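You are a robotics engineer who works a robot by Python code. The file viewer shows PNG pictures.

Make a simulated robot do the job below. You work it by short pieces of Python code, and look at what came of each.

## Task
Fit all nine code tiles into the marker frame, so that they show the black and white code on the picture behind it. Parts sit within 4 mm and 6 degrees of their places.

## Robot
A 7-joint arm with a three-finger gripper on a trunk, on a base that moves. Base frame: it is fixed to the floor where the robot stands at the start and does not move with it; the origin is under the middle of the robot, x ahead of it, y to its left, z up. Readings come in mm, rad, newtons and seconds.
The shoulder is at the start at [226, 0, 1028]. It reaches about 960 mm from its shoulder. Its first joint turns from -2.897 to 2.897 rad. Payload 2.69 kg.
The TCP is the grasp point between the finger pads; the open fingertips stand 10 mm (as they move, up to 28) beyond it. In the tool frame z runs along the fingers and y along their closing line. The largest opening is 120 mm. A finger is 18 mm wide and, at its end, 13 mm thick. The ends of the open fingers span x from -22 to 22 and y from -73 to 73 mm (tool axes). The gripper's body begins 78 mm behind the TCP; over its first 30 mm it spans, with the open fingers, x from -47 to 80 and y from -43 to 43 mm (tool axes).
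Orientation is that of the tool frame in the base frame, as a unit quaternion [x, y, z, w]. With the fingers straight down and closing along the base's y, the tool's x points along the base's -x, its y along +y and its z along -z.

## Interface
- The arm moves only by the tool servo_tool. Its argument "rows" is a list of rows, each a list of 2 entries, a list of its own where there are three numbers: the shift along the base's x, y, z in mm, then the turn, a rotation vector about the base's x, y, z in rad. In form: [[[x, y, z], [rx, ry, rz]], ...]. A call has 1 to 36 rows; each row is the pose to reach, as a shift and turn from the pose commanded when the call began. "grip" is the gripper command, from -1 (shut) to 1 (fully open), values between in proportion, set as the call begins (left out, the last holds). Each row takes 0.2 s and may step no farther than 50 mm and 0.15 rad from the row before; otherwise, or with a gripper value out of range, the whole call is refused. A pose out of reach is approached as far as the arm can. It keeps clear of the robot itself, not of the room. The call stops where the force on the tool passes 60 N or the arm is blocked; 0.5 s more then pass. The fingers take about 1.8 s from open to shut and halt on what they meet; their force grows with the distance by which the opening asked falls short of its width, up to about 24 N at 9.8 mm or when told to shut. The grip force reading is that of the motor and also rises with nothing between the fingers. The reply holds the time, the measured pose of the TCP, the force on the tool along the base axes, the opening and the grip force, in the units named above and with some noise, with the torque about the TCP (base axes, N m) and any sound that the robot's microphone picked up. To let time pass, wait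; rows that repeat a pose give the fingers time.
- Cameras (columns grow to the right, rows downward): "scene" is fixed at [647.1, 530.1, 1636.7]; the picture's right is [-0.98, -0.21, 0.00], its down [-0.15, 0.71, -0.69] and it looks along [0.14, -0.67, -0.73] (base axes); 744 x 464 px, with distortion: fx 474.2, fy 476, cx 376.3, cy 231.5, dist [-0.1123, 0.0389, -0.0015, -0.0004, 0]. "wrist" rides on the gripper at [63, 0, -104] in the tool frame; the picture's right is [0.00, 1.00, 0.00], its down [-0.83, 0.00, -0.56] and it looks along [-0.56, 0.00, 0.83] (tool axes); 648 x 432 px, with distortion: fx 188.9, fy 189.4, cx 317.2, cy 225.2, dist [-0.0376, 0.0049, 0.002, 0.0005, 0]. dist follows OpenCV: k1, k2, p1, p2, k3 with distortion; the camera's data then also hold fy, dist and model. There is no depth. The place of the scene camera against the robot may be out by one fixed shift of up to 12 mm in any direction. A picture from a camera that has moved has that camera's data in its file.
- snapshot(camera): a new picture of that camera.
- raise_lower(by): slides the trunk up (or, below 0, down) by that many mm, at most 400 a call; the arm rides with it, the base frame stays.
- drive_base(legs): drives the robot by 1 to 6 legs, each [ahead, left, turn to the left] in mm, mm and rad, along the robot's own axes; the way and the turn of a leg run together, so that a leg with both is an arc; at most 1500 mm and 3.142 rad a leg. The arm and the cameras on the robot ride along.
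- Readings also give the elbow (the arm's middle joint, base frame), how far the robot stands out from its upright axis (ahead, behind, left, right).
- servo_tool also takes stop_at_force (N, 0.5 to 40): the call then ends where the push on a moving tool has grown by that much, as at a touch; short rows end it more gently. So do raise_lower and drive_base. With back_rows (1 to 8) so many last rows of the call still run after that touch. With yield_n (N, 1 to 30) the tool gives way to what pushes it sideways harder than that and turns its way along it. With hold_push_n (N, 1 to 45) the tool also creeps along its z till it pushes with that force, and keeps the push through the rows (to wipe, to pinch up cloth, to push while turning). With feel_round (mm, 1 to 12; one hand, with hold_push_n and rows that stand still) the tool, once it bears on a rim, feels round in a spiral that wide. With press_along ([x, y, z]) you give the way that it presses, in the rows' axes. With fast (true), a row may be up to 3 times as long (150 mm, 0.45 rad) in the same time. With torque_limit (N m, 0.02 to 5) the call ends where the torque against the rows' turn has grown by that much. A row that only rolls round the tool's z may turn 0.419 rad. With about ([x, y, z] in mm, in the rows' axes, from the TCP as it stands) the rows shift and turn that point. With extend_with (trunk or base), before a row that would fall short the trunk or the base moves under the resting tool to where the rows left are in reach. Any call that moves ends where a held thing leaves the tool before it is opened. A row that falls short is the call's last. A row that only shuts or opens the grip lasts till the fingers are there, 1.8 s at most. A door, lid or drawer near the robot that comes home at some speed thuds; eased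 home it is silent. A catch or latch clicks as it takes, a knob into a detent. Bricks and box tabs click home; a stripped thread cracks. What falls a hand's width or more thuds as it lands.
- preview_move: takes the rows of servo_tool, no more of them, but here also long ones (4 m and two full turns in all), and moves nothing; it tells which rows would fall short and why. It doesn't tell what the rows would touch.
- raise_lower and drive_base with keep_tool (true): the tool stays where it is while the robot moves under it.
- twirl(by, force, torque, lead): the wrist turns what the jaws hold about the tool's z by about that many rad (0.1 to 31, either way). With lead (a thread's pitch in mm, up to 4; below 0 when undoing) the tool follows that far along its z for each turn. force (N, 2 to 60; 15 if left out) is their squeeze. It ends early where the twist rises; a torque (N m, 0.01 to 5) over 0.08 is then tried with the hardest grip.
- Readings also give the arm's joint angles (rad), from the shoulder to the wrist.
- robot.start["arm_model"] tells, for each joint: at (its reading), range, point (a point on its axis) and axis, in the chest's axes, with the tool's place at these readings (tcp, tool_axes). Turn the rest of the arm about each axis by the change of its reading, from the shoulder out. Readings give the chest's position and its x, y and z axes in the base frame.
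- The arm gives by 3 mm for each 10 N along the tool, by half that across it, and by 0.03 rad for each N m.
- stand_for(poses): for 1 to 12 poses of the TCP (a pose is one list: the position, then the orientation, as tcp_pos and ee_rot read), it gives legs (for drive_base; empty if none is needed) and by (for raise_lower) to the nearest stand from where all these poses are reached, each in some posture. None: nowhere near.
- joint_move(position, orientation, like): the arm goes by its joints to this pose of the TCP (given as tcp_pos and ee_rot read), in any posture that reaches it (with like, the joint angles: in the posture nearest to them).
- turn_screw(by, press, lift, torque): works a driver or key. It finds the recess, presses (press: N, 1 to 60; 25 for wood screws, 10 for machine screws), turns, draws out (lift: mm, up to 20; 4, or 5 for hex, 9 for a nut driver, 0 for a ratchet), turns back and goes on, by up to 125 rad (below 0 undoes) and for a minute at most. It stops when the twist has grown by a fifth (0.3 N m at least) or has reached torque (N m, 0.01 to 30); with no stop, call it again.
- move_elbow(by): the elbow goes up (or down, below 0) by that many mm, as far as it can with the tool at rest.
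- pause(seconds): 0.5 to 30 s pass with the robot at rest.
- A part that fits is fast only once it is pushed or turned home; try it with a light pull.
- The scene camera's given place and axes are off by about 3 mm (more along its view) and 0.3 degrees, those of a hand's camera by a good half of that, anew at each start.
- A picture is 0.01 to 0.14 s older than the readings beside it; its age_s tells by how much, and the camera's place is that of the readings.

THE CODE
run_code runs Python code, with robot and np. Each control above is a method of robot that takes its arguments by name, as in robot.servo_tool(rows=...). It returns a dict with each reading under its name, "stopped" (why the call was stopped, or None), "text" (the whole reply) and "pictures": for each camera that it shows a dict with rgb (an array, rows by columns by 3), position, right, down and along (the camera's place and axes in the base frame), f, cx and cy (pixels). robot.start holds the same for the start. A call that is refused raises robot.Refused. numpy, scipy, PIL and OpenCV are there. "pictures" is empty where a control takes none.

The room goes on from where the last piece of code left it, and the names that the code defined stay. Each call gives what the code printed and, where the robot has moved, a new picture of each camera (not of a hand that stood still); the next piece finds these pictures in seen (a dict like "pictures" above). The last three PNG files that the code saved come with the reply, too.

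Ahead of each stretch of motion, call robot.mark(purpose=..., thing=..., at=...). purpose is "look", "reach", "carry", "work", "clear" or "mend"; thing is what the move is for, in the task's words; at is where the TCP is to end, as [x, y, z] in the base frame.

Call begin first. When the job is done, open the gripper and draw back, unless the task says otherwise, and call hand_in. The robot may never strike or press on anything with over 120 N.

Request:
begin()

```text
The code runs in /workdir/runs/start0.
t: 0.0
tcp_pos: [476.9, 192.0, 1067.8]
ee_rot: [0.0, 1.0, 0.0, -0.001]
contact_force: [0.3, 0.5, -0.3]
ft_torque: [0.01, 0.0, -0.02]
gripper_width: 119.8
grasp_force: 0.1
joint angles: [-1.782, 1.862, 0.904, 2.101, -2.201, -1.944, -0.545]
elbow: [183.4, 335.4, 1152.6]
trunk travel left (down, up): [-605.0, 8.0]
robot x, y, heading: [4.6, -0.2, -0.001]
stands out: [527.0, 306.0, 413.0, 306.0]
chest position: [126.4, 0.3, 1028.6]
chest axes: [[1.0, 0.0, 0.0], [0.0, 1.0, 0.0], [0.0, 0.0, 1.0]]
at 0 s; pictures: scene, wrist
```

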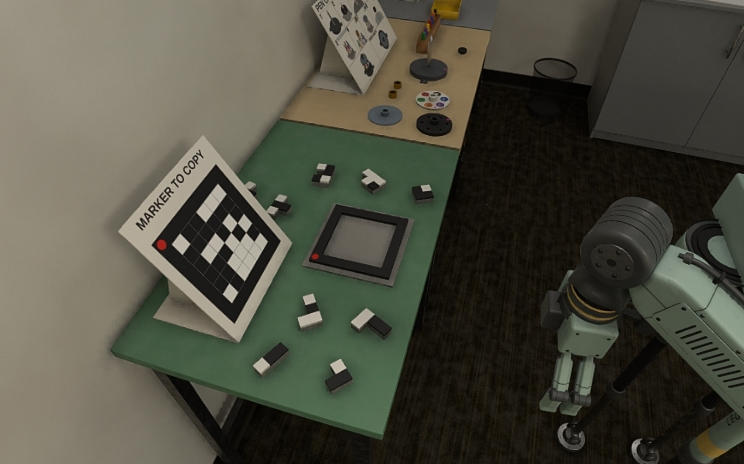

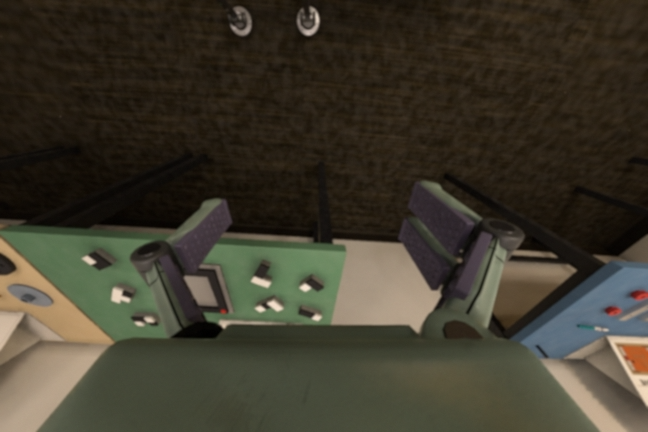

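```python
import cv2, json
from PIL import Image
s=robot.start
for k,v in s.items():
    if k!='pictures': print(k, v)
for k,p in s['pictures'].items():
    print(k,{a:b for a,b in p.items() if a!='rgb'})
def save(im,name,box=None,z=4):
    if box is not None:
        x0,y0,x1,y1=box; im=im[y0:y1,x0:x1]
    im=cv2.resize(np.clip(im,0,255).astype(np.uint8),None,fx=z,fy=z,interpolation=cv2.INTER_CUBIC)
    Image.fromarray(im).save(name)
ims=[robot.snapshot(camera='scene') for i in range(8)]
print(ims[0].keys())
sc=np.mean([i['pictures']['scene']['rgb'].astype(float) for i in ims],0)
save(sc,'a.png',(110,125,300,350),5)
save(sc,'b.png',(235,145,445,295),6)
save(sc,'c.png',(235,275,445,405),6)
```

```text
stopped None
text t: 0.0
tcp_pos: [476.9, 192.0, 1067.8]
ee_rot: [0.0, 1.0, 0.0, -0.001]
contact_force: [0.3, 0.5, -0.3]
ft_torque: [0.01, 0.0, -0.02]
gripper_width: 119.8
grasp_force: 0.1
joint angles: [-1.782, 1.862, 0.904, 2.101, -2.201, -1.944, -0.545]
elbow: [183.4, 335.4, 1152.6]
trunk travel left (down, up): [-605.0, 8.0]
robot x, y, heading: [4.6, -0.2, -0.001]
stands out: [527.0, 306.0, 413.0, 306.0]
chest position: [126.4, 0.3, 1028.6]
chest axes: [[1.0, 0.0, 0.0], [0.0, 1.0, 0.0], [0.0, 0.0, 1.0]]
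t 0.0
tcp_pos [476.9, 192.0, 1067.8]
ee_rot [0.0, 1.0, 0.0, -0.001]
contact_force [0.3, 0.5, -0.3]
ft_torque [0.01, 0.0, -0.02]
gripper_width 119.8
grasp_force 0.1
joint angles [-1.782, 1.862, 0.904, 2.101, -2.201, -1.944, -0.545]
elbow [183.4, 335.4, 1152.6]
trunk travel left (down, up) [-605.0, 8.0]
robot x, y, heading [4.6, -0.2, -0.001]
stands out [527.0, 306.0, 413.0, 306.0]
chest position [126.4, 0.3, 1028.6]
chest axes [[1.0, 0.0, 0.0], [0.0, 1.0, 0.0], [0.0, 0.0, 1.0]]
arm_model {'at': [-1.78216, 1.86296, 0.90373, 2.1012, -2.20069, -1.94465, -0.54419], 'range': [[-2.86234, 2.86234], [-1.15192, 2.16421], [-2.56563, 2.56563], [0.03491, 2.56563], [-2.86234, 2.86234], [-2.00713, 2.00713], [-3.00197, 3.00197]], 'point': [[100.0, 0.0, 100.0], [100.0, 0.0, 0.0], [78.3, 101.1, 31.1], [56.1, 336.7, 124.6], [156.1, 309.6, 186.0], [351.1, 191.6, 275.5], [351.1, 191.6, 205.5]], 'axis': [[0.0, 0.0, -1.0], [0.9777, 0.2099, 0.0], [-0.201, 0.9363, 0.2881], [0.5574, 0.3511, -0.7524], [0.7965, -0.4817, 0.3653], [-0.5175, -0.8557, 0.0001], [0.0, -0.0001, -1.0]], 'slides': [False, False, False, False, False, False, False], 'tcp': [351.1, 191.6, 40.1], 'tool_axes': [[-1.0, -0.0001, 0.0], [-0.0001, 1.0, -0.0001], [0.0, -0.0001, -1.0]]}
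scene {'position': array([ 647.1,  530.1, 1636.7]), 'right': array([-0.9774, -0.2115,  0.    ]), 'down': array([-0.154 ,  0.7117, -0.6854]), 'along': array([ 0.1449, -0.6699, -0.7282]), 'f': 474.2, 'cx': 376.3, 'cy': 231.5, 'fy': 476.0, 'dist': array([-0.1123,  0.0389, -0.0015, -0.0004,  0.    ]), 'model': 'radial', 'age_s': 0.044}
wrist {'position': array([ 415. ,  191. , 1172.9]), 'right': array([-4.7e-03,  1.0e+00,  6.0e-04]), 'down': array([0.8315, 0.0036, 0.5554]), 'along': array([ 0.5554,  0.0031, -0.8315]), 'f': 188.9, 'cx': 317.2, 'cy': 225.2, 'fy': 189.4, 'dist': array([-0.0376,  0.0049,  0.002 ,  0.0005,  0.    ]), 'model': 'radial', 'age_s': 0.03}
dict_keys(['stopped', 'text', 'taken', 'pictures'])
at 0 s; pictures: a.png, b.png, c.png
```

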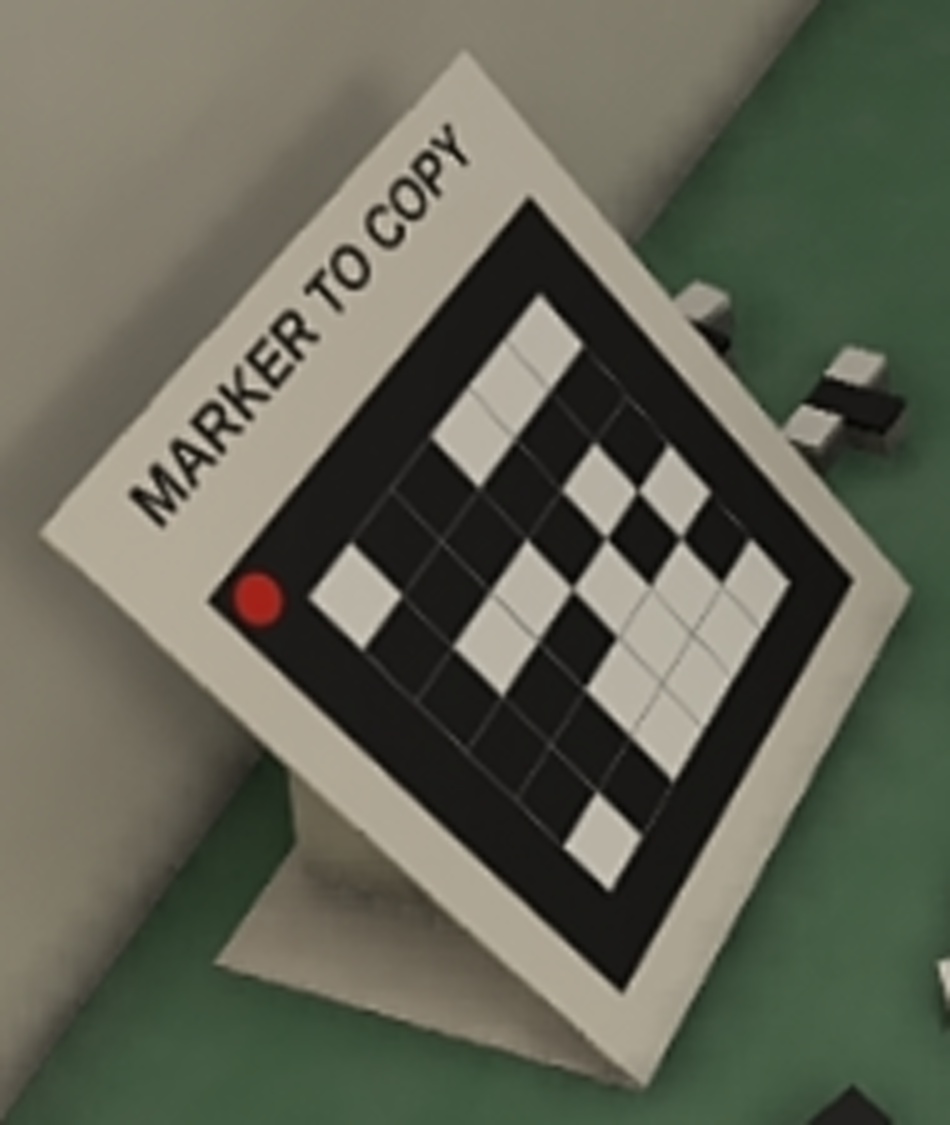

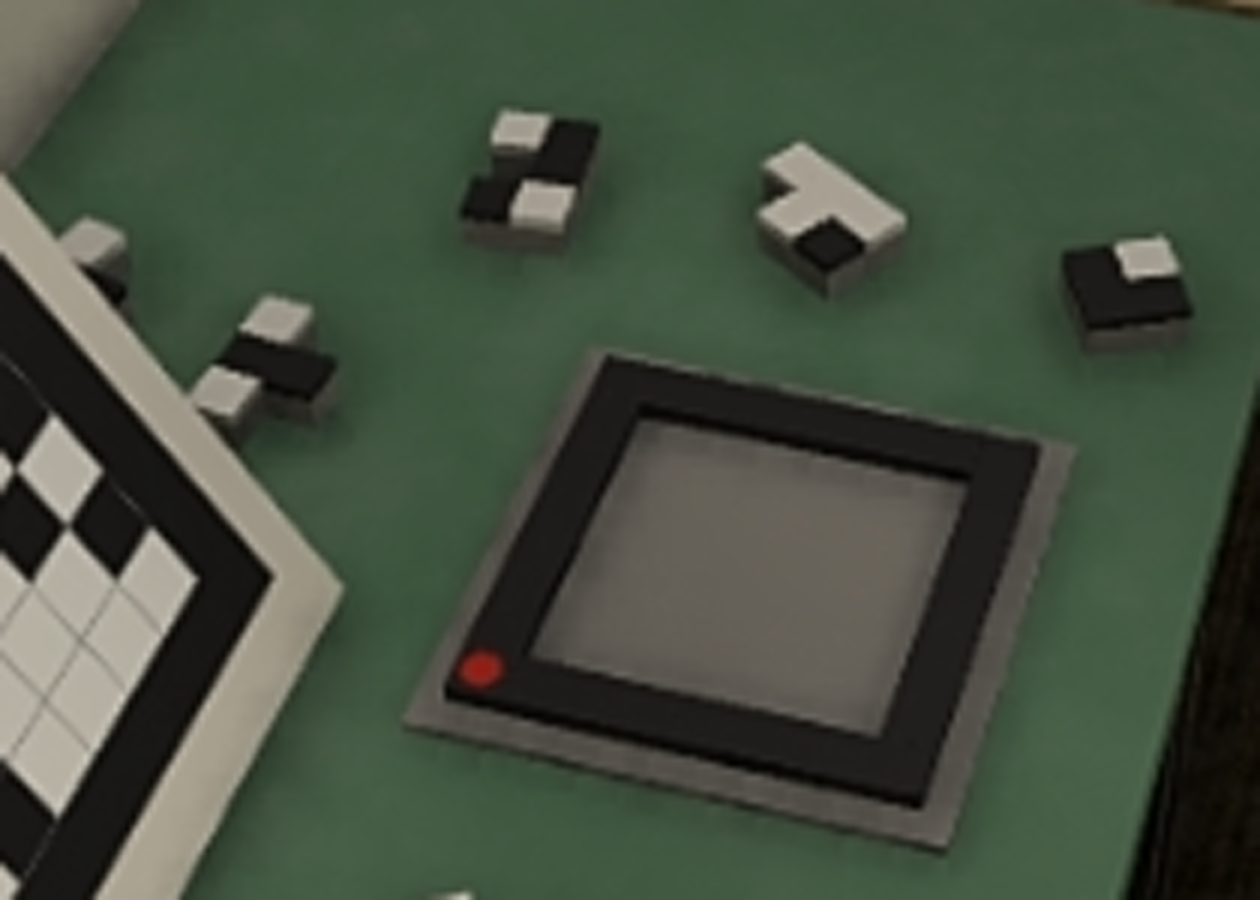

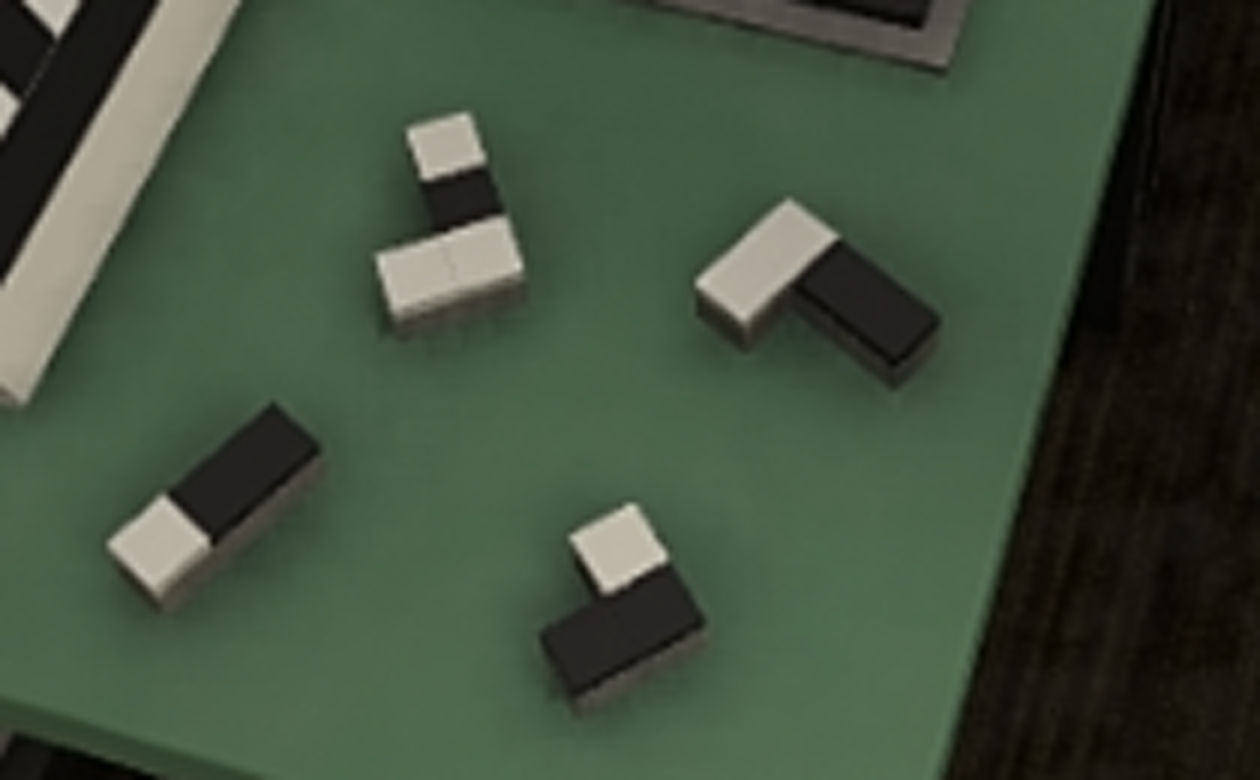

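```python
from scipy.spatial.transform import Rotation as Rot
from scipy.optimize import least_squares
def cam(p):
    K=np.array([[p['f'],0,p['cx']],[0,p['fy'],p['cy']],[0,0,1.]])
    R=np.array([p['right'],p['down'],p['along']],float)
    U,_,Vt=np.linalg.svd(R); R=U@Vt
    return dict(K=K,R=R,c=np.array(p['position'],float),d=np.array(p['dist'],float))
def proj(C,P):
    P=np.asarray(P,float); sh=P.shape[:-1]
    q=(P.reshape(-1,3)-C['c'])@C['R'].T
    x=q[:,0]/q[:,2];y=q[:,1]/q[:,2];r2=x*x+y*y
    k1,k2,p1,p2,k3=C['d']; g=1+k1*r2+k2*r2*r2+k3*r2**3
    xd=x*g+2*p1*x*y+p2*(r2+2*x*x); yd=y*g+p1*(r2+2*y*y)+2*p2*x*y
    K=C['K']
    return np.stack([K[0,0]*xd+K[0,2],K[1,1]*yd+K[1,2]],-1).reshape(*sh,2)
def ray(C,uv):
    uv=np.asarray(uv,float).reshape(-1,1,2)
    n=cv2.undistortPointsIter(uv,C['K'],C['d'],None,None,(cv2.TERM_CRITERIA_COUNT|cv2.TERM_CRITERIA_EPS,100,1e-9)).reshape(-1,2)
    d=np.c_[n,np.ones(len(n))]@C['R']
    return d/np.linalg.norm(d,axis=1,keepdims=True)
def back(C,uv,z):
    d=ray(C,uv); t=(z-C['c'][2])/d[:,2]
    return C['c']+d*t[:,None]
def tri(obs):
    A=np.zeros((3,3));b=np.zeros(3)
    for C,uv in obs:
        d=ray(C,uv)[0];M=np.eye(3)-np.outer(d,d);A+=M;b+=M@C['c']
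    P=np.linalg.solve(A,b)
    return P,[np.round(proj(C,P)-uv,1) for C,uv in obs]
def avg(camera,n=6):
    ims=[robot.snapshot(camera=camera)['pictures'][camera] for i in range(n)]
    p=dict(ims[-1])
    for k in ['position','right','down','along']:
        p[k]=np.mean([i[k] for i in ims],0)
    return np.mean([i['rgb'].astype(float) for i in ims],0),cam(p)
SC=cam(s['pictures']['scene'])
w0,W0=avg('wrist',8)
save(w0,'a.png',(60,225,360,345),5)
# marker
src=np.array([[210,602],[530,197],[853,580],[623,993]],float)/5+[110,125]-0.4
H=cv2.getPerspectiveTransform(src.astype(np.float32),np.float32([[40,40],[680,40],[680,680],[40,680]]))
save(cv2.warpPerspective(sc,H,(720,720),flags=cv2.INTER_CUBIC),'b.png',z=1)
print(robot.snapshot(camera='scene')['text'])
```

```text
taken
at 0 s; pictures: a.png, b.png
```

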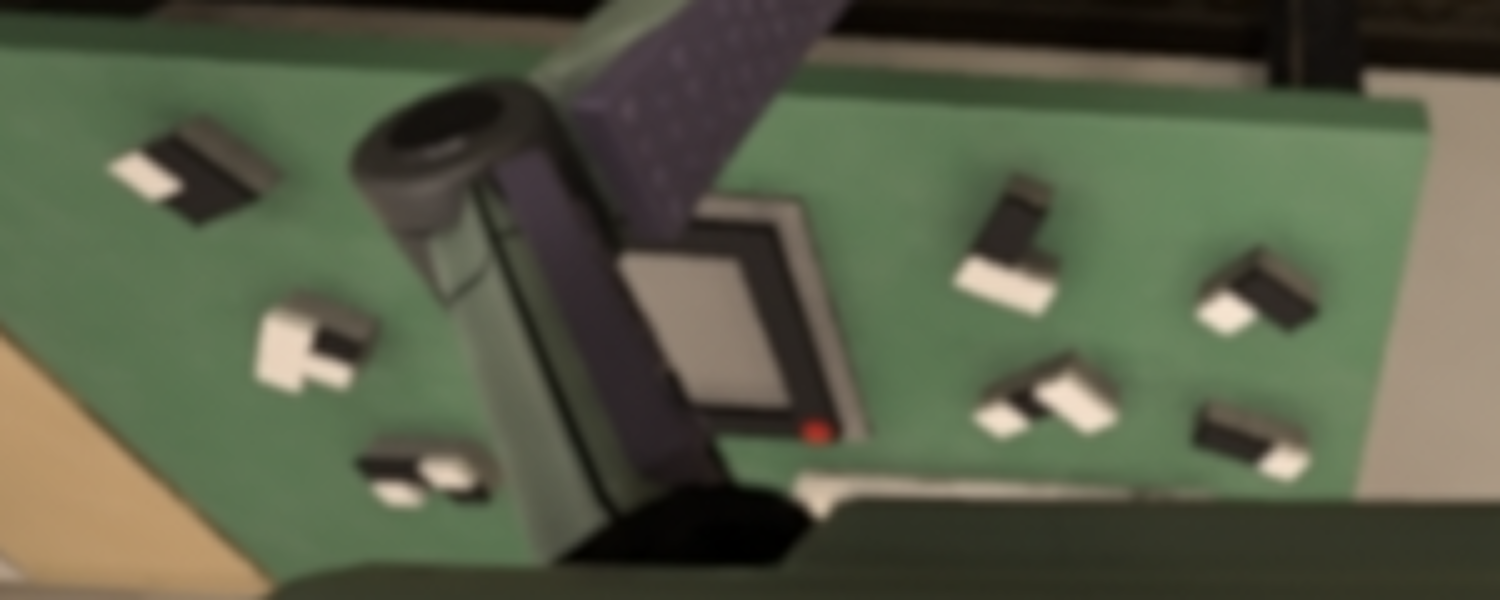

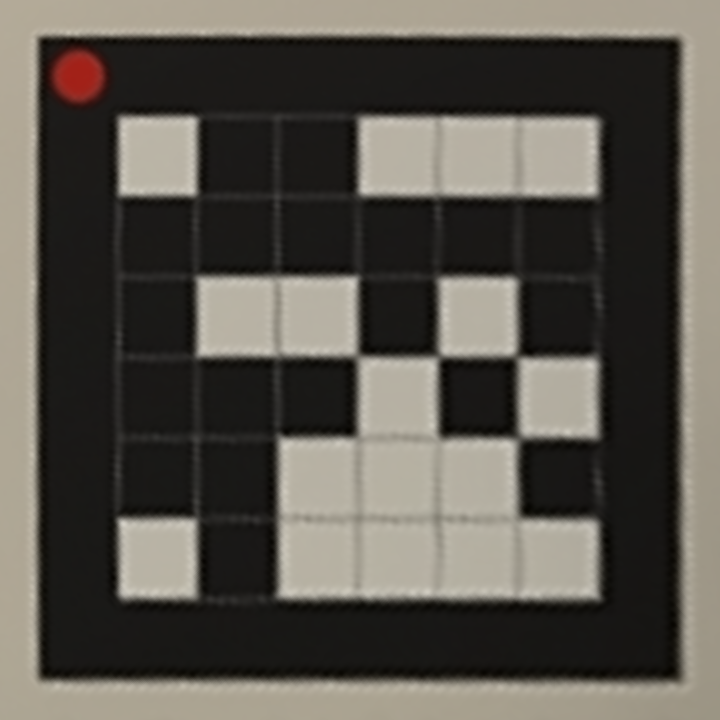

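```python
PAT=["WBBWWW","BBBBBB","BWWBWB","BBBWBW","BBWWWB","WBWWWW"]
def zp(p,o,z): return (np.array(p,float)+0.5)/z-0.5+np.array(o)
for n,a,b in [('red',zp((480,669),(235,145),6),zp((817,432),(60,225),5)),
  ('L3w',zp((618,549),(235,275),6),zp((1227,312),(60,225),5)),
  ('I3w',zp((158,545),(235,275),6),zp((1283,463),(60,225),5)),
  ('Ow',zp((1146,257),(235,145),6),zp((146,177),(60,225),5)),
  ('Jw',zp((446,147),(235,275),6),zp((1000,419),(60,225),5)),
  ('platecorner',zp((946,846),(235,145),6),zp((800,202),(60,225),5)),
  ('tablecorner',np.array([383.5,433]),zp((1430,133),(60,225),5))]:
    print(n,*tri([(SC,a),(W0,b)]))
def top(im,C,z,x0,x1,y0,y1,ppm=2):
    xs=x1-(np.arange(int((x1-x0)*ppm))+.5)/ppm; ys=y1-(np.arange(int((y1-y0)*ppm))+.5)/ppm
    X,Y=np.meshgrid(xs,ys,indexing='ij')
    P=np.stack([X,Y,np.full_like(X,z)],-1)
    uv=proj(C,P).astype(np.float32)
    q=(P-C['c'])@C['R'].T
    uv[(q[...,2]<0.3*np.linalg.norm(q,axis=-1))]=-100
    return cv2.remap(im.astype(np.float32),uv[...,0],uv[...,1],cv2.INTER_CUBIC)
```

```text
red [912.82191208 -76.51582411 868.37607724] [array([-0.2,  0.9]), array([-0.7,  0.4])]
L3w [796.06698501 161.73700796 874.85141899] [array([0.1, 1. ]), array([-0.6,  0.4])]
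I3w [929.13777115 189.73599388 874.14457905] [array([0. , 0.7]), array([-0.3,  0.2])]
Ow [ 714.05959125 -339.70849616  871.23497697] [array([-0.5,  0.8]), array([-1.5,  0.2])]
Jw [889.3057738   34.45643193 873.36318518] [array([-0.1,  0.7]), array([-0.5,  0.3])]
platecorner [737.74353272 -39.58256591 860.79312887] [array([-0.2,  1.5]), array([-1.4,  0.6])]
tablecorner [694.21826974 254.07869805 858.89318114] [array([0.3, 0.8]), array([-0.5,  0.4])]
at 0 s; pictures: none, as the robot has not moved
```

```python
def gridsave(im,name,x0,x1,y0,y1,ppm,step=50):
    im=np.clip(im,0,255).astype(np.uint8).copy()
    for x in np.arange(np.ceil(x0/step)*step,x1,step):
        r=int((x1-x)*ppm); cv2.line(im,(0,r),(12,r),(255,255,0),1); cv2.putText(im,'%d'%x,(14,r+4),0,0.45,(255,255,0),1)
        for y in np.arange(np.ceil(y0/step)*step,y1,step):
            cv2.circle(im,(int((y1-y)*ppm),r),1,(255,255,0),-1)
    for y in np.arange(np.ceil(y0/step)*step,y1,step):
        c=int((y1-y)*ppm); cv2.line(im,(c,0),(c,12),(255,255,0),1); cv2.putText(im,'%d'%y,(c-15,26),0,0.45,(255,255,0),1)
    Image.fromarray(im).save(name)
B=(640,1150,-480,300)
gridsave(top(sc*1.3,SC,874,*B,2),'a.png',*B,2)
print(back(SC,[[240,342],[292,243],[153,317],[111,351],[280,120],[461,150],[383.5,433]],857))
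```

```text
[[ 992.19063684  144.4469002   857.        ]
 [ 977.41329862 -113.55990463  857.        ]
 [1184.72061806  132.74823699  857.        ]
 [1225.81958036  220.70678825  857.        ]
 [1172.82219723 -564.45825934  857.        ]
 [ 641.63032876 -531.21444018  857.        ]
 [ 695.08080691  252.19456693  857.        ]]
at 0 s; pictures: a.png
```

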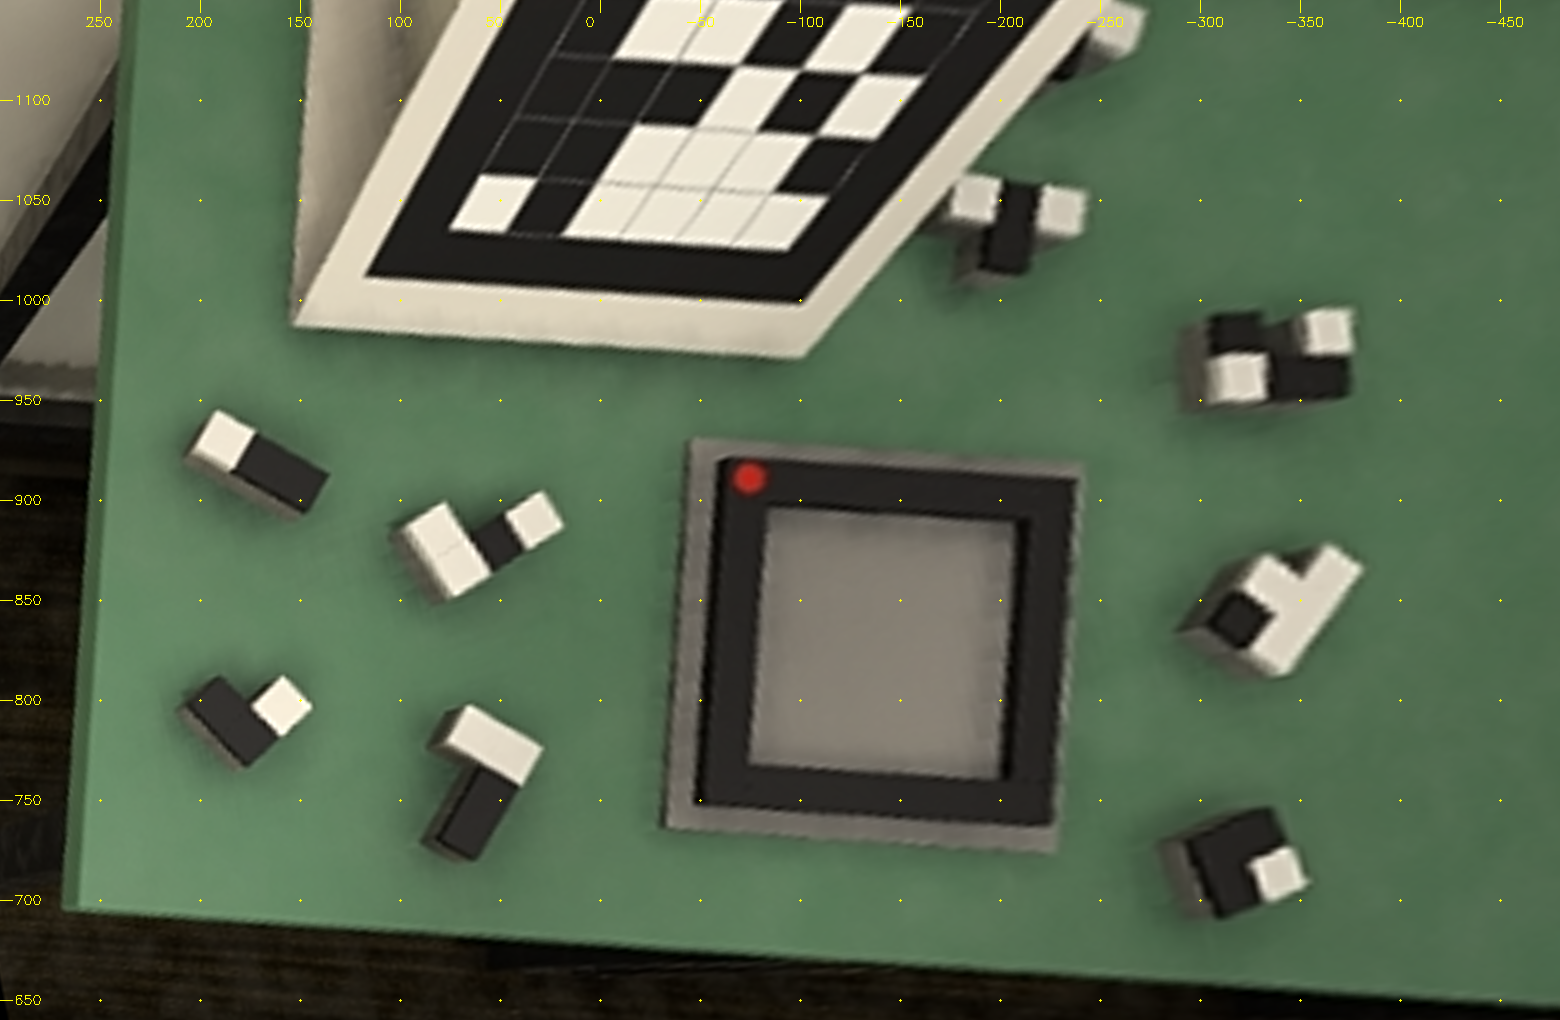

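```python
T={'I':["WBB"],'V':["B.","BW"],'J':["W..","WBW"],'L':["WW",".B",".B"],'T':["WBW",".B."],'U':["B.W","WBB"],'P':[".W","WW","BW"],'O':["BB","BW"]}
def places(t):
    a=np.array([list(r) for r in t]);out=[]
    for k in range(4):
        b=np.rot90(a,k)
        for r in range(7-b.shape[0]):
            for c in range(7-b.shape[1]):
                cs=[(r+i,c+j) for i in range(b.shape[0]) for j in range(b.shape[1]) if b[i,j]!='.']
                if all(PAT[i][j]==b[i-r,j-c] for i,j in cs): out.append((k,r,c,frozenset(cs)))
    return out
PL={n:places(t) for n,t in T.items()}
print({n:len(p) for n,p in PL.items()})
sols=[]
def rec(ns,used,cur):
    if not ns: sols.append(dict(cur));return
    for p in PL[ns[0]]:
        if not p[3]&used: rec(ns[1:],used|p[3],cur+[(ns[0],p)])
rec(list(T),frozenset(),[])
for so in sols:
    g=[['?']*6 for _ in range(6)]
    for n,p in so.items():
        for i,j in p[3]: g[i][j]=n
    print('\n'.join(''.join(r)+'  '+PAT[i] for i,r in enumerate(g)),{n:p[:3] for n,p in so.items()},'\n')
print(tri([(SC,[0,0]),(W0,[0,0])])[0]*0)
# board geometry
A=back(SC,[zp((645,1088),(110,125),5),zp((911,590),(110,125),5)],858);print(A)
e=(A[1]-A[0]);e/=np.linalg.norm(e)
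for a,uv in zip(A,[zp((41,535),(110,125),5),zp((464,51),(110,125),5)]):
    d=ray(SC,uv)[0];t=((a-SC['c'])@e)/(d@e);print(SC['c']+t*d)
```

```text
{'I': 13, 'V': 14, 'J': 3, 'L': 2, 'T': 5, 'U': 2, 'P': 2, 'O': 9}
UU??LL  WBBWWW
?U?OOL  BBBBBB
UUTOOL  BWWBWB
ITTPPJ  BBBWBW
IVTPPJ  BBWWWB
IVVPJJ  WBWWWW {'I': (1, 3, 0), 'V': (0, 4, 1), 'J': (1, 3, 4), 'L': (0, 0, 4), 'T': (3, 2, 1), 'U': (1, 0, 0), 'P': (2, 3, 3), 'O': (0, 1, 3)} 

UUOOLL  WBBWWW
?UOO?L  BBBBBB
UUT??L  BWWBWB
ITTPPJ  BBBWBW
IVTPPJ  BBWWWB
IVVPJJ  WBWWWW {'I': (1, 3, 0), 'V': (0, 4, 1), 'J': (1, 3, 4), 'L': (0, 0, 4), 'T': (3, 2, 1), 'U': (1, 0, 0), 'P': (2, 3, 3), 'O': (1, 0, 2)} 

UU??LL  WBBWWW
U??OOL  BBBBBB
UUTOOL  BWWBWB
ITTPPJ  BBBWBW
IVTPPJ  BBWWWB
IVVPJJ  WBWWWW {'I': (1, 3, 0), 'V': (0, 4, 1), 'J': (1, 3, 4), 'L': (0, 0, 4), 'T': (3, 2, 1), 'U': (3, 0, 0), 'P': (2, 3, 3), 'O': (0, 1, 3)} 

UUOOLL  WBBWWW
U?OO?L  BBBBBB
UUT??L  BWWBWB
ITTPPJ  BBBWBW
IVTPPJ  BBWWWB
IVVPJJ  WBWWWW {'I': (1, 3, 0), 'V': (0, 4, 1), 'J': (1, 3, 4), 'L': (0, 0, 4), 'T': (3, 2, 1), 'U': (3, 0, 0), 'P': (2, 3, 3), 'O': (1, 0, 2)} 

[0. 0. 0.]
[[ 994.17168618  145.94742563  858.        ]
 [ 977.81605811 -113.76704439  858.        ]]
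[1143.80237139  136.52437024 1115.66761979]
[1126.65828842 -123.14044649 1117.50544421]
at 0 s; pictures: none, as the robot has not moved
```

```python
save(sc*1.5,'a.png',(235,172,300,225),16)
save(sc*1.6,'b.png',(298,195,420,292),10)
save(sc*1.4,'c.png',(520,165,744,464),4)
```

```text
at 0 s; pictures: a.png, b.png, c.png
```

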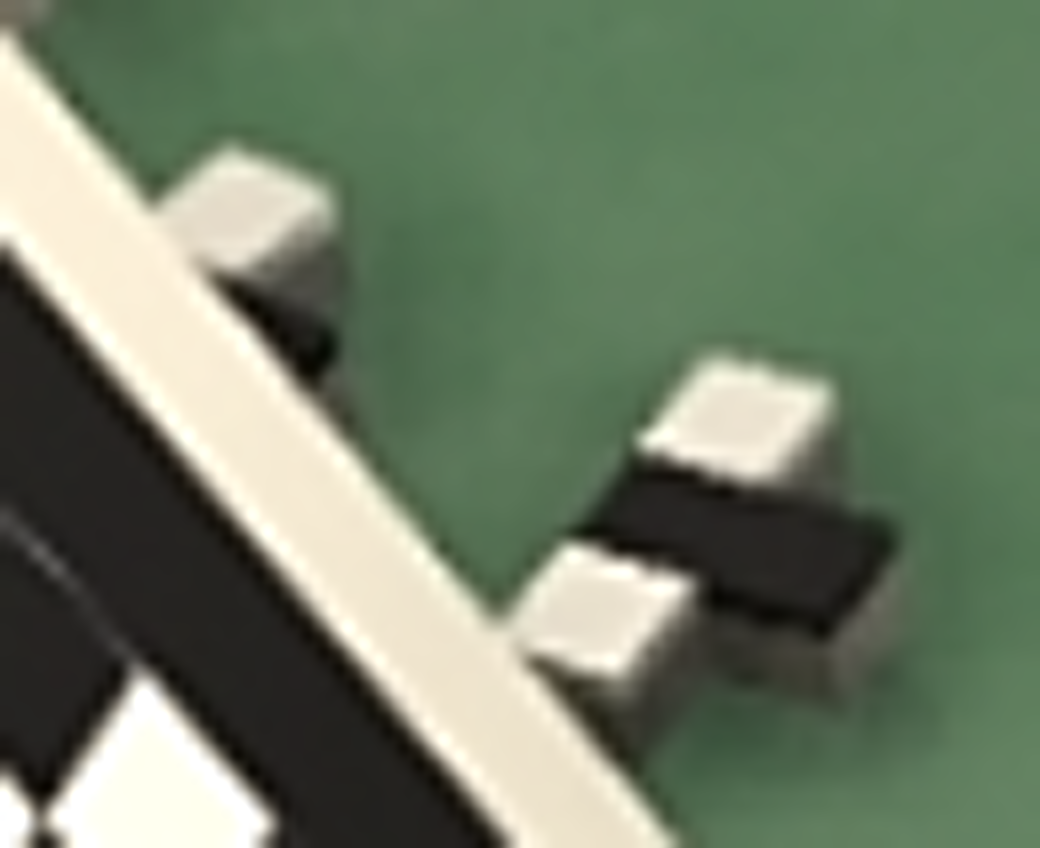

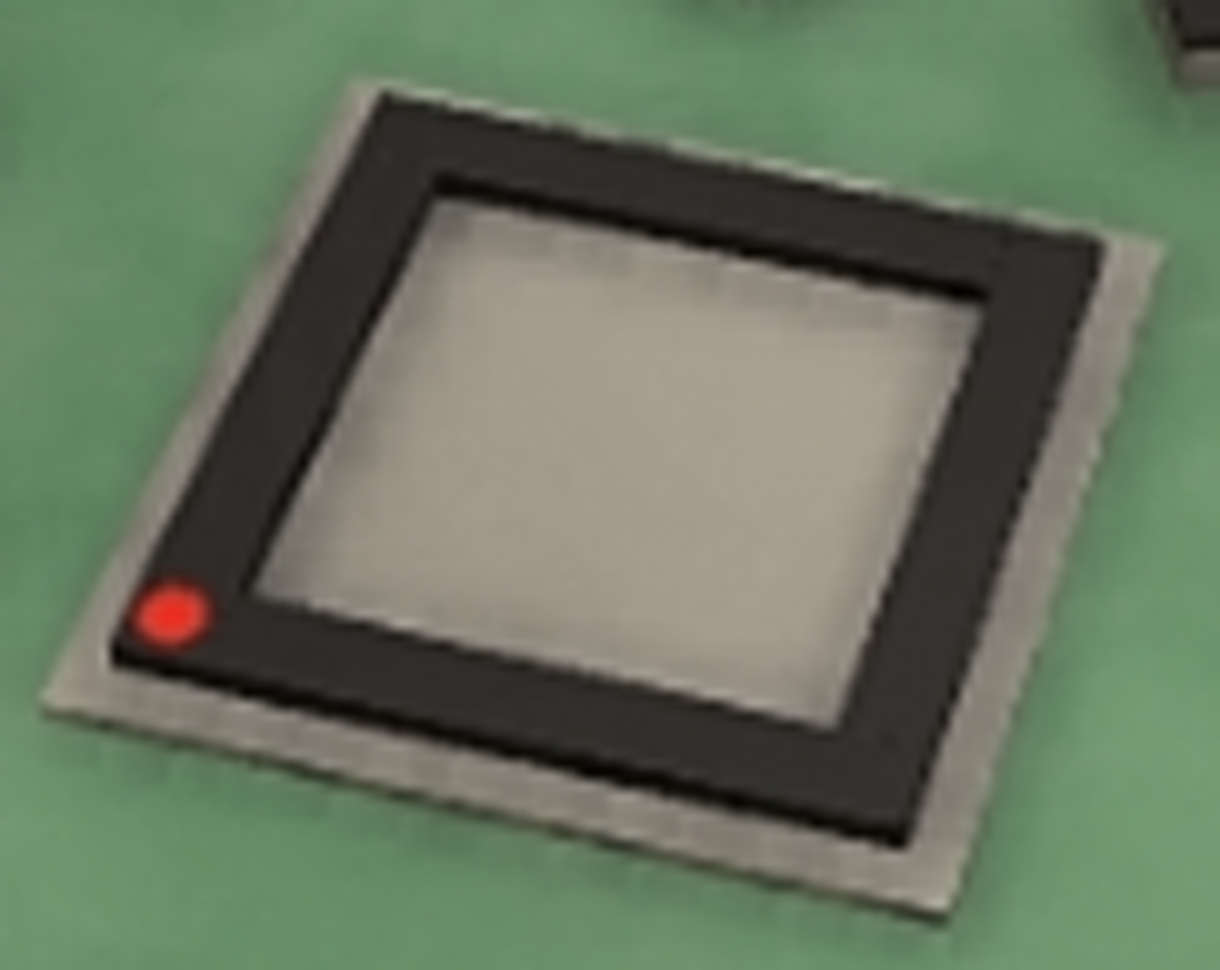

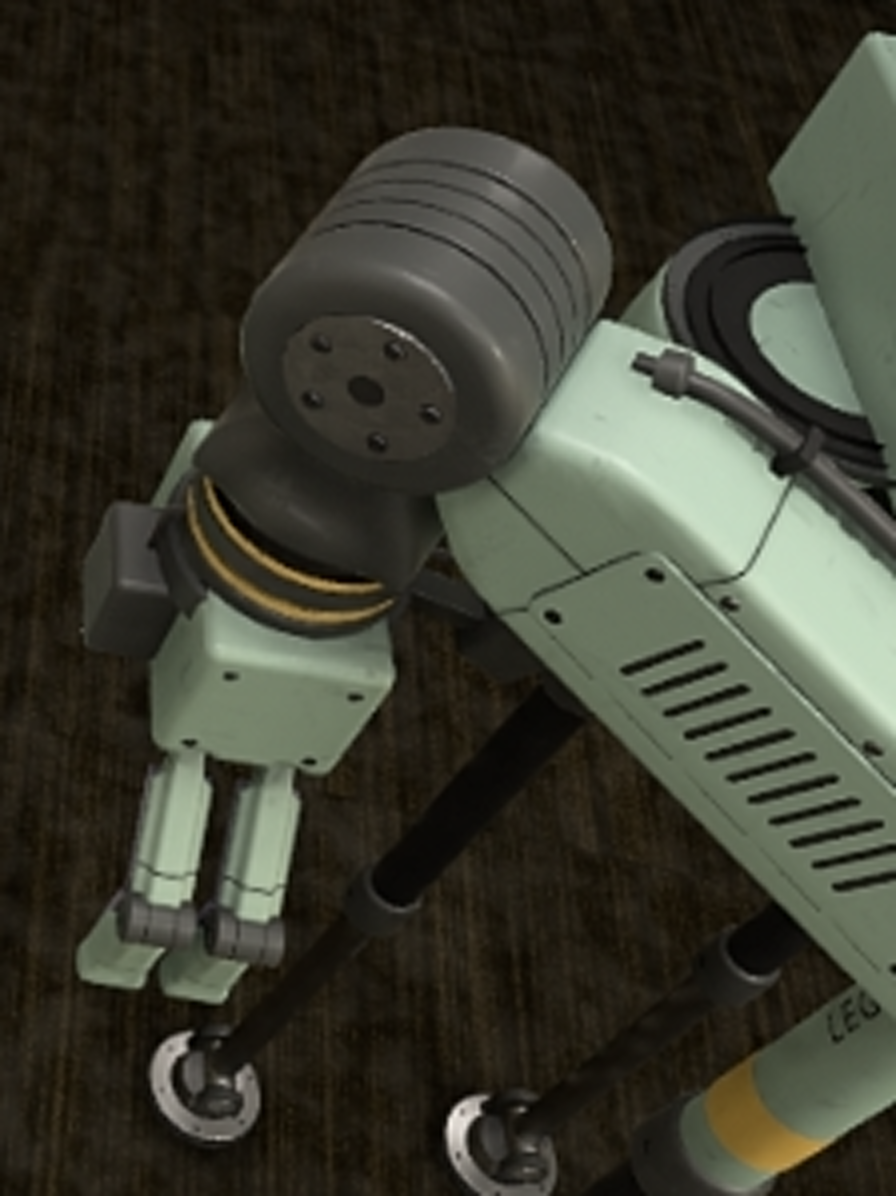

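```python
import time
from scipy.ndimage import gaussian_filter
SOL=["UUSSLL","USSOOL","UUTOOL","ITTPPJ","IVTPPJ","IVVPJJ"]
CELLS={n:[(r,c) for r in range(6) for c in range(6) if SOL[r][c]==n] for n in 'USLOTIVPJ'}
CEN={n:np.mean(CELLS[n],0) for n in CELLS}
def Rz(a): return np.array([[np.cos(a),-np.sin(a),0],[np.sin(a),np.cos(a),0],[0,0,1]])
def outline(n,p,g):
    cs=set(CELLS[n]);E={}
    for r,c in cs:   # lattice coords X=-r, Y=-c, CCW
        q=[(-r-.5,-c-.5),(-r+.5,-c-.5),(-r+.5,-c+.5),(-r-.5,-c+.5)]
        for i,nb in enumerate([(r,c+1),(r-1,c),(r,c-1),(r+1,c)]):
            if nb not in cs: E[q[i]]=q[(i+1)%4]
    v=[next(iter(E))]
    while E[v[-1]]!=v[0]: v.append(E[v[-1]])
    v=np.array(v);out=[]
    for i in range(len(v)):
        a=v[i]-v[i-1];b=v[(i+1)%len(v)]-v[i]
        if abs(a@b)<.5: out.append((v[i]+CEN[n])*p+g*(np.array([-a[1],a[0]])+np.array([-b[1],b[0]])))
    return np.array(out)
class View:
    def __init__(s,im,C,box,ss=2,gam=1.0):
        h,w=im.shape[:2];x0,y0,x1,y1=[int(b) for b in box];x0=max(x0,0);y0=max(y0,0);x1=min(x1,w);y1=min(y1,h)
        s.box=(x0,y0,x1,y1);s.C=C;s.ss=ss;s.im=im[y0:y1,x0:x1];s.gam=gam
        u=x0+(np.arange((x1-x0)*ss)+.5)/ss-.5;v=y0+(np.arange((y1-y0)*ss)+.5)/ss-.5
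        U,V=np.meshgrid(u,v);d=ray(C,np.stack([U,V],-1))@C['R'].T
        s.k=C['K'][0,0]*ss
        s.X=(d[:,0]/d[:,2]*s.k).reshape(U.shape).astype(np.float32);s.Y=(d[:,1]/d[:,2]*s.k).reshape(U.shape).astype(np.float32)
        s.w=np.ones(s.im.shape[:2])
    def pt(s,P):
        q=(np.asarray(P)-s.C['c'])@s.C['R'].T;return q[:,:2]/q[:,2:]*s.k
    def poly(s,P):
        q=s.pt(P);ar=np.sum(q[:,0]*np.roll(q[:,1],-1)-q[:,1]*np.roll(q[:,0],-1))
        if ar<0:q=q[::-1]
        hs=[]
        for i in range(len(q)):
            a=q[i];e=q[(i+1)%len(q)]-a;e=e/(np.hypot(*e)+1e-9)
            hs.append(np.clip(float(e[0])*s.Y-float(e[1])*s.X+float(.5+e[1]*a[0]-e[0]*a[1]),0,1))
        if len(q)==4: return np.clip(hs[0]+hs[2]-1,0,1)*np.clip(hs[1]+hs[3]-1,0,1)
        return np.min(hs,0)
    def down(s,m,sig):
        m=cv2.GaussianBlur(m,(21,21),max(sig*s.ss,.05));return cv2.resize(m,s.im.shape[1::-1],interpolation=cv2.INTER_AREA)
def rect(x0,x1,y0,y1,z): return np.array([[x0,y0,z],[x1,y0,z],[x1,y1,z],[x0,y1,z]],float)
def strips(o):
    xs=np.unique(np.round(o[:,0],6));out=[]
    for a,b in zip(xs[:-1],xs[1:]):
        m=(a+b)/2;ys=sorted(o[i][1] for i in range(len(o)) if (o[i-1][0]-m)*(o[i][0]-m)<0)
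        out+=[(a,b,ys[i],ys[i+1]) for i in range(0,len(ys),2)]
    return out
def paint(Ls,name,m):
    for k in Ls: Ls[k]=Ls[k]*(1-m)
    Ls[name]=Ls.get(name,0)+m
def tile_layers(v,n,R,t,p,g,h):
    # t = centre of top face
    o=outline(n,p,g);W=lambda P:P@R.T+t
    topm=np.clip(sum(v.poly(W(rect(*q,0))) for q in strips(o)),0,1)
    wm=0
    for r,c in CELLS[n]:
        if PAT[r][c]=='W':
            x,y=(CEN[n]-[r,c])*p
            e=[0 if nb in CELLS[n] else -g for nb in [(r+1,c),(r-1,c),(r,c+1),(r,c-1)]]
            wm=wm+v.poly(W(rect(x-p/2-e[0],x+p/2+e[1],y-p/2-e[2],y+p/2+e[3],0)))
    wm=np.minimum(wm,topm)
    Ls={'W':wm,'B':topm-wm};cov=topm.copy();F=[]
    for i in range(len(o)):
        a,b=o[i],o[(i+1)%len(o)];e=(b-a)/np.linalg.norm(b-a);nn=np.array([e[1],-e[0],0])
        Q=W(np.array([[*a,0],[*b,0],[*b,-h],[*a,-h]]))
        if (R@nn)@(v.C['c']-Q[0])>0: F.append((np.linalg.norm(Q.mean(0)-v.C['c']),'s%d%d'%(round(nn[0]),round(nn[1])),Q))
    for _,k,Q in sorted(F,key=lambda f:f[0]):
        m=np.minimum(v.poly(Q),1-cov);cov+=m;Ls[k]=Ls.get(k,0)+m
    return Ls,cov
def solve_col(v,Bs,ret=False):
    A=np.stack([b.ravel() for b in Bs],1).astype(float);w=v.w.ravel()[:,None]
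    y=v.im.reshape(-1,3);yl=(y/255)**v.gam;ww=w/np.maximum(y.mean(1,keepdims=True)/255,.15)**(v.gam-1)
    Aw=A*ww;co=np.linalg.solve(Aw.T@Aw+1e-4*np.eye(A.shape[1]),Aw.T@(yl*ww))
    m=np.maximum(A@co,1e-4)**(1/v.gam)*255
    if ret: return m.reshape(v.im.shape)
    return ((m-y)*w).ravel()
def tile_res(v,n,R,t,p,g,h,sig,ret=False,shadow=True,sharp=0):
    Ls,cov=tile_layers(v,n,R,t,p,g,h)
    D=(lambda m:v.down(m,sig)) if not sharp else (lambda m:(1+sharp)*v.down(m,sig)-sharp*v.down(m,np.hypot(sig,1.2)))
    bg=D(1-cov);H,Wd=bg.shape;yy,xx=np.mgrid[-1:1:H*1j,-1:1:Wd*1j]
    Bs=[D(m) for m in Ls.values()]+[bg,bg*xx,bg*yy]
    if shadow:
        ft=v.down(np.clip(sum(v.poly(rect(*q,-h)@R.T+t) for q in strips(outline(n,p,g))),0,1),.3)
        sc_=v.C['K'][0,0]/((t-v.C['c'])@v.C['R'][2])
        Bs+=[bg*cv2.GaussianBlur(ft,(0,0),sc_*k) for k in (4,10)]
    return solve_col(v,Bs,ret)
def tile_box(C,n,R,t,m=6,h=18):
    o=outline(n,22,0);P=np.r_[np.c_[o,np.zeros(len(o))],np.c_[o,np.full(len(o),-h)]]@R.T+t
    uv=proj(C,P);return (*(uv.min(0)-m),*(uv.max(0)+m+1))
rad=np.radians;deg=np.degrees
POS={'I':[919,170,rad(-121)],'V':[793,177,rad(47)],'J':[879,59,rad(-57)],'L':[761,55,rad(-30)],'T':[1041,-208,rad(84)],'U':[970,-341,rad(92)],'P':[846,-341,rad(143)],'O':[719,-324,rad(21)],'S':[1128,-236,rad(-15)]}
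np.set_printoptions(precision=2,suppress=True,linewidth=150)
outs=[];t0=time.time()
for n in 'IVJLUPO':
    x,y,a=POS[n];v=View(sc,SC,tile_box(SC,n,Rz(a),np.array([x,y,874])),3)
    f=lambda q,ret=False:tile_res(v,n,Rz(rad(q[2])),np.array([q[0],q[1],874]),q[3],q[4],q[5],q[6],ret,sharp=q[7])
    q0=np.array([x,y,deg(a),22,.5,18,.6,.4])
    r=least_squares(lambda d:f(q0+d-10),np.full(8,10.),diff_step=2e-3);q=q0+r.x-10
    print(n,q,np.sqrt(np.mean(r.fun**2)));POS[n]=[q[0],q[1],rad(q[2])]
    outs.append(cv2.resize(np.vstack([v.im,f(q,True)]),(200,400),interpolation=cv2.INTER_CUBIC))
save(np.hstack(outs),'a.png',z=1);print(time.time()-t0)
```

```text
I [ 918.74  169.33 -120.56   20.92   -1.29   14.87    0.5     0.34] 4.239049744410636
V [791.76 175.03  44.37  22.86   0.52  13.62   0.42   0.4 ] 4.917795266560726
J [879.69  58.52 -56.93  21.83   0.05   6.06   0.36   0.27] 4.594824497565532
L [760.7   56.36 -30.36  21.93  -0.11  17.24   0.41   0.15] 4.051801322783857
U [ 970.52 -342.89   90.6    22.05   -0.36   12.36    0.34   -0.08] 6.726489118757954
P [ 846.75 -342.99  143.56   22.5    -0.05   16.77    0.42    0.14] 5.0521084317011935
O [ 718.73 -324.55   23.55   27.01    4.75   14.53    0.19    0.17] 5.359469324330579
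2.930279016494751
at 0 s; pictures: a.png
```

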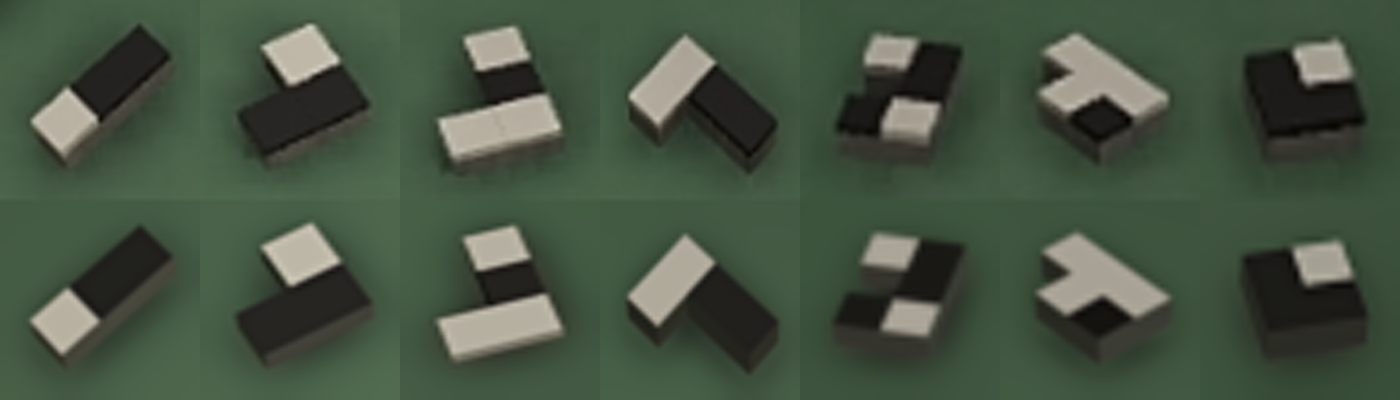

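```python
R0=np.diag([-1.,1,-1])
def Rt(psi): return Rz(psi)@R0
def quat(psi): return Rot.from_matrix(Rt(psi)).as_quat().tolist()
poses=[[POS[n][0],POS[n][1],885]+quat(0) for n in POS]+[[826,-142,900]+quat(0),[1128,-236,960]+quat(0),[770,-100,890]+quat(0)]
print(robot.stand_for(poses=poses)['text'])
print(robot.stand_for(poses=poses[:8]+[poses[9]])['text'])
AM=s['arm_model']
def fk(q,chest,pts=False):
    Tm=np.eye(4);P=[]
    for i in range(7):
        a=np.array(AM['axis'][i]);a=a/np.linalg.norm(a);p=np.array(AM['point'][i])
        P.append(Tm[:3,:3]@p+Tm[:3,3]+chest)
        R=Rot.from_rotvec(a*(q[i]-AM['at'][i])).as_matrix();M=np.eye(4);M[:3,:3]=R;M[:3,3]=p-R@p;Tm=Tm@M
    t=Tm[:3,:3]@AM['tcp']+Tm[:3,3]+chest;R=Tm[:3,:3]@np.array(AM['tool_axes']).T
    return (t,R,np.array(P)) if pts else (t,R)
print(fk(np.zeros(7),np.zeros(3),True))
print(back(SC,[[572,436],[647,452]],10), back(W0,[[239,21],[308,21]],10))
print(back(SC,[[237,400],[222,440]],0),back(W0,[[345,240],[395,243]],100),back(W0,[[322,163],[197,156]],0))
save(w0*2,'a.png',z=2)
```

```text
legs: [[450.0, -150.0, 0.0]]
by: -200.0
legs: [[300.0, -75.0, 0.0]]
by: 0.0
(array([ 100.08,   -0.12, -955.37]), array([[-1.,  0., -0.],
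       [ 0.,  1., -0.],
       [ 0., -0., -1.]]), array([[ 100.  ,    0.  ,  100.  ],
       [ 100.  ,    0.  ,    0.  ],
       [ 100.  ,   -0.  , -107.98],
       [ 135.32,   -0.02, -359.96],
       [ 100.01,   -0.06, -475.1 ],
       [ 100.08,   -0.14, -719.97],
       [ 100.08,   -0.13, -789.97]]))
[[ 106.48 -164.72   10.  ]
 [-150.09 -154.02   10.  ]] [[ 106.1  -156.56   10.  ]
 [ 108.28  149.1    10.  ]]
[[1288.86  -52.76    0.  ]
 [1283.26   95.23    0.  ]] [[1258.68  396.06  100.  ]
 [1285.14  766.18  100.  ]] [[ 739.2   222.67    0.  ]
 [ 693.5  -540.92    0.  ]]
at 0 s; pictures: scene, wrist, a.png
```

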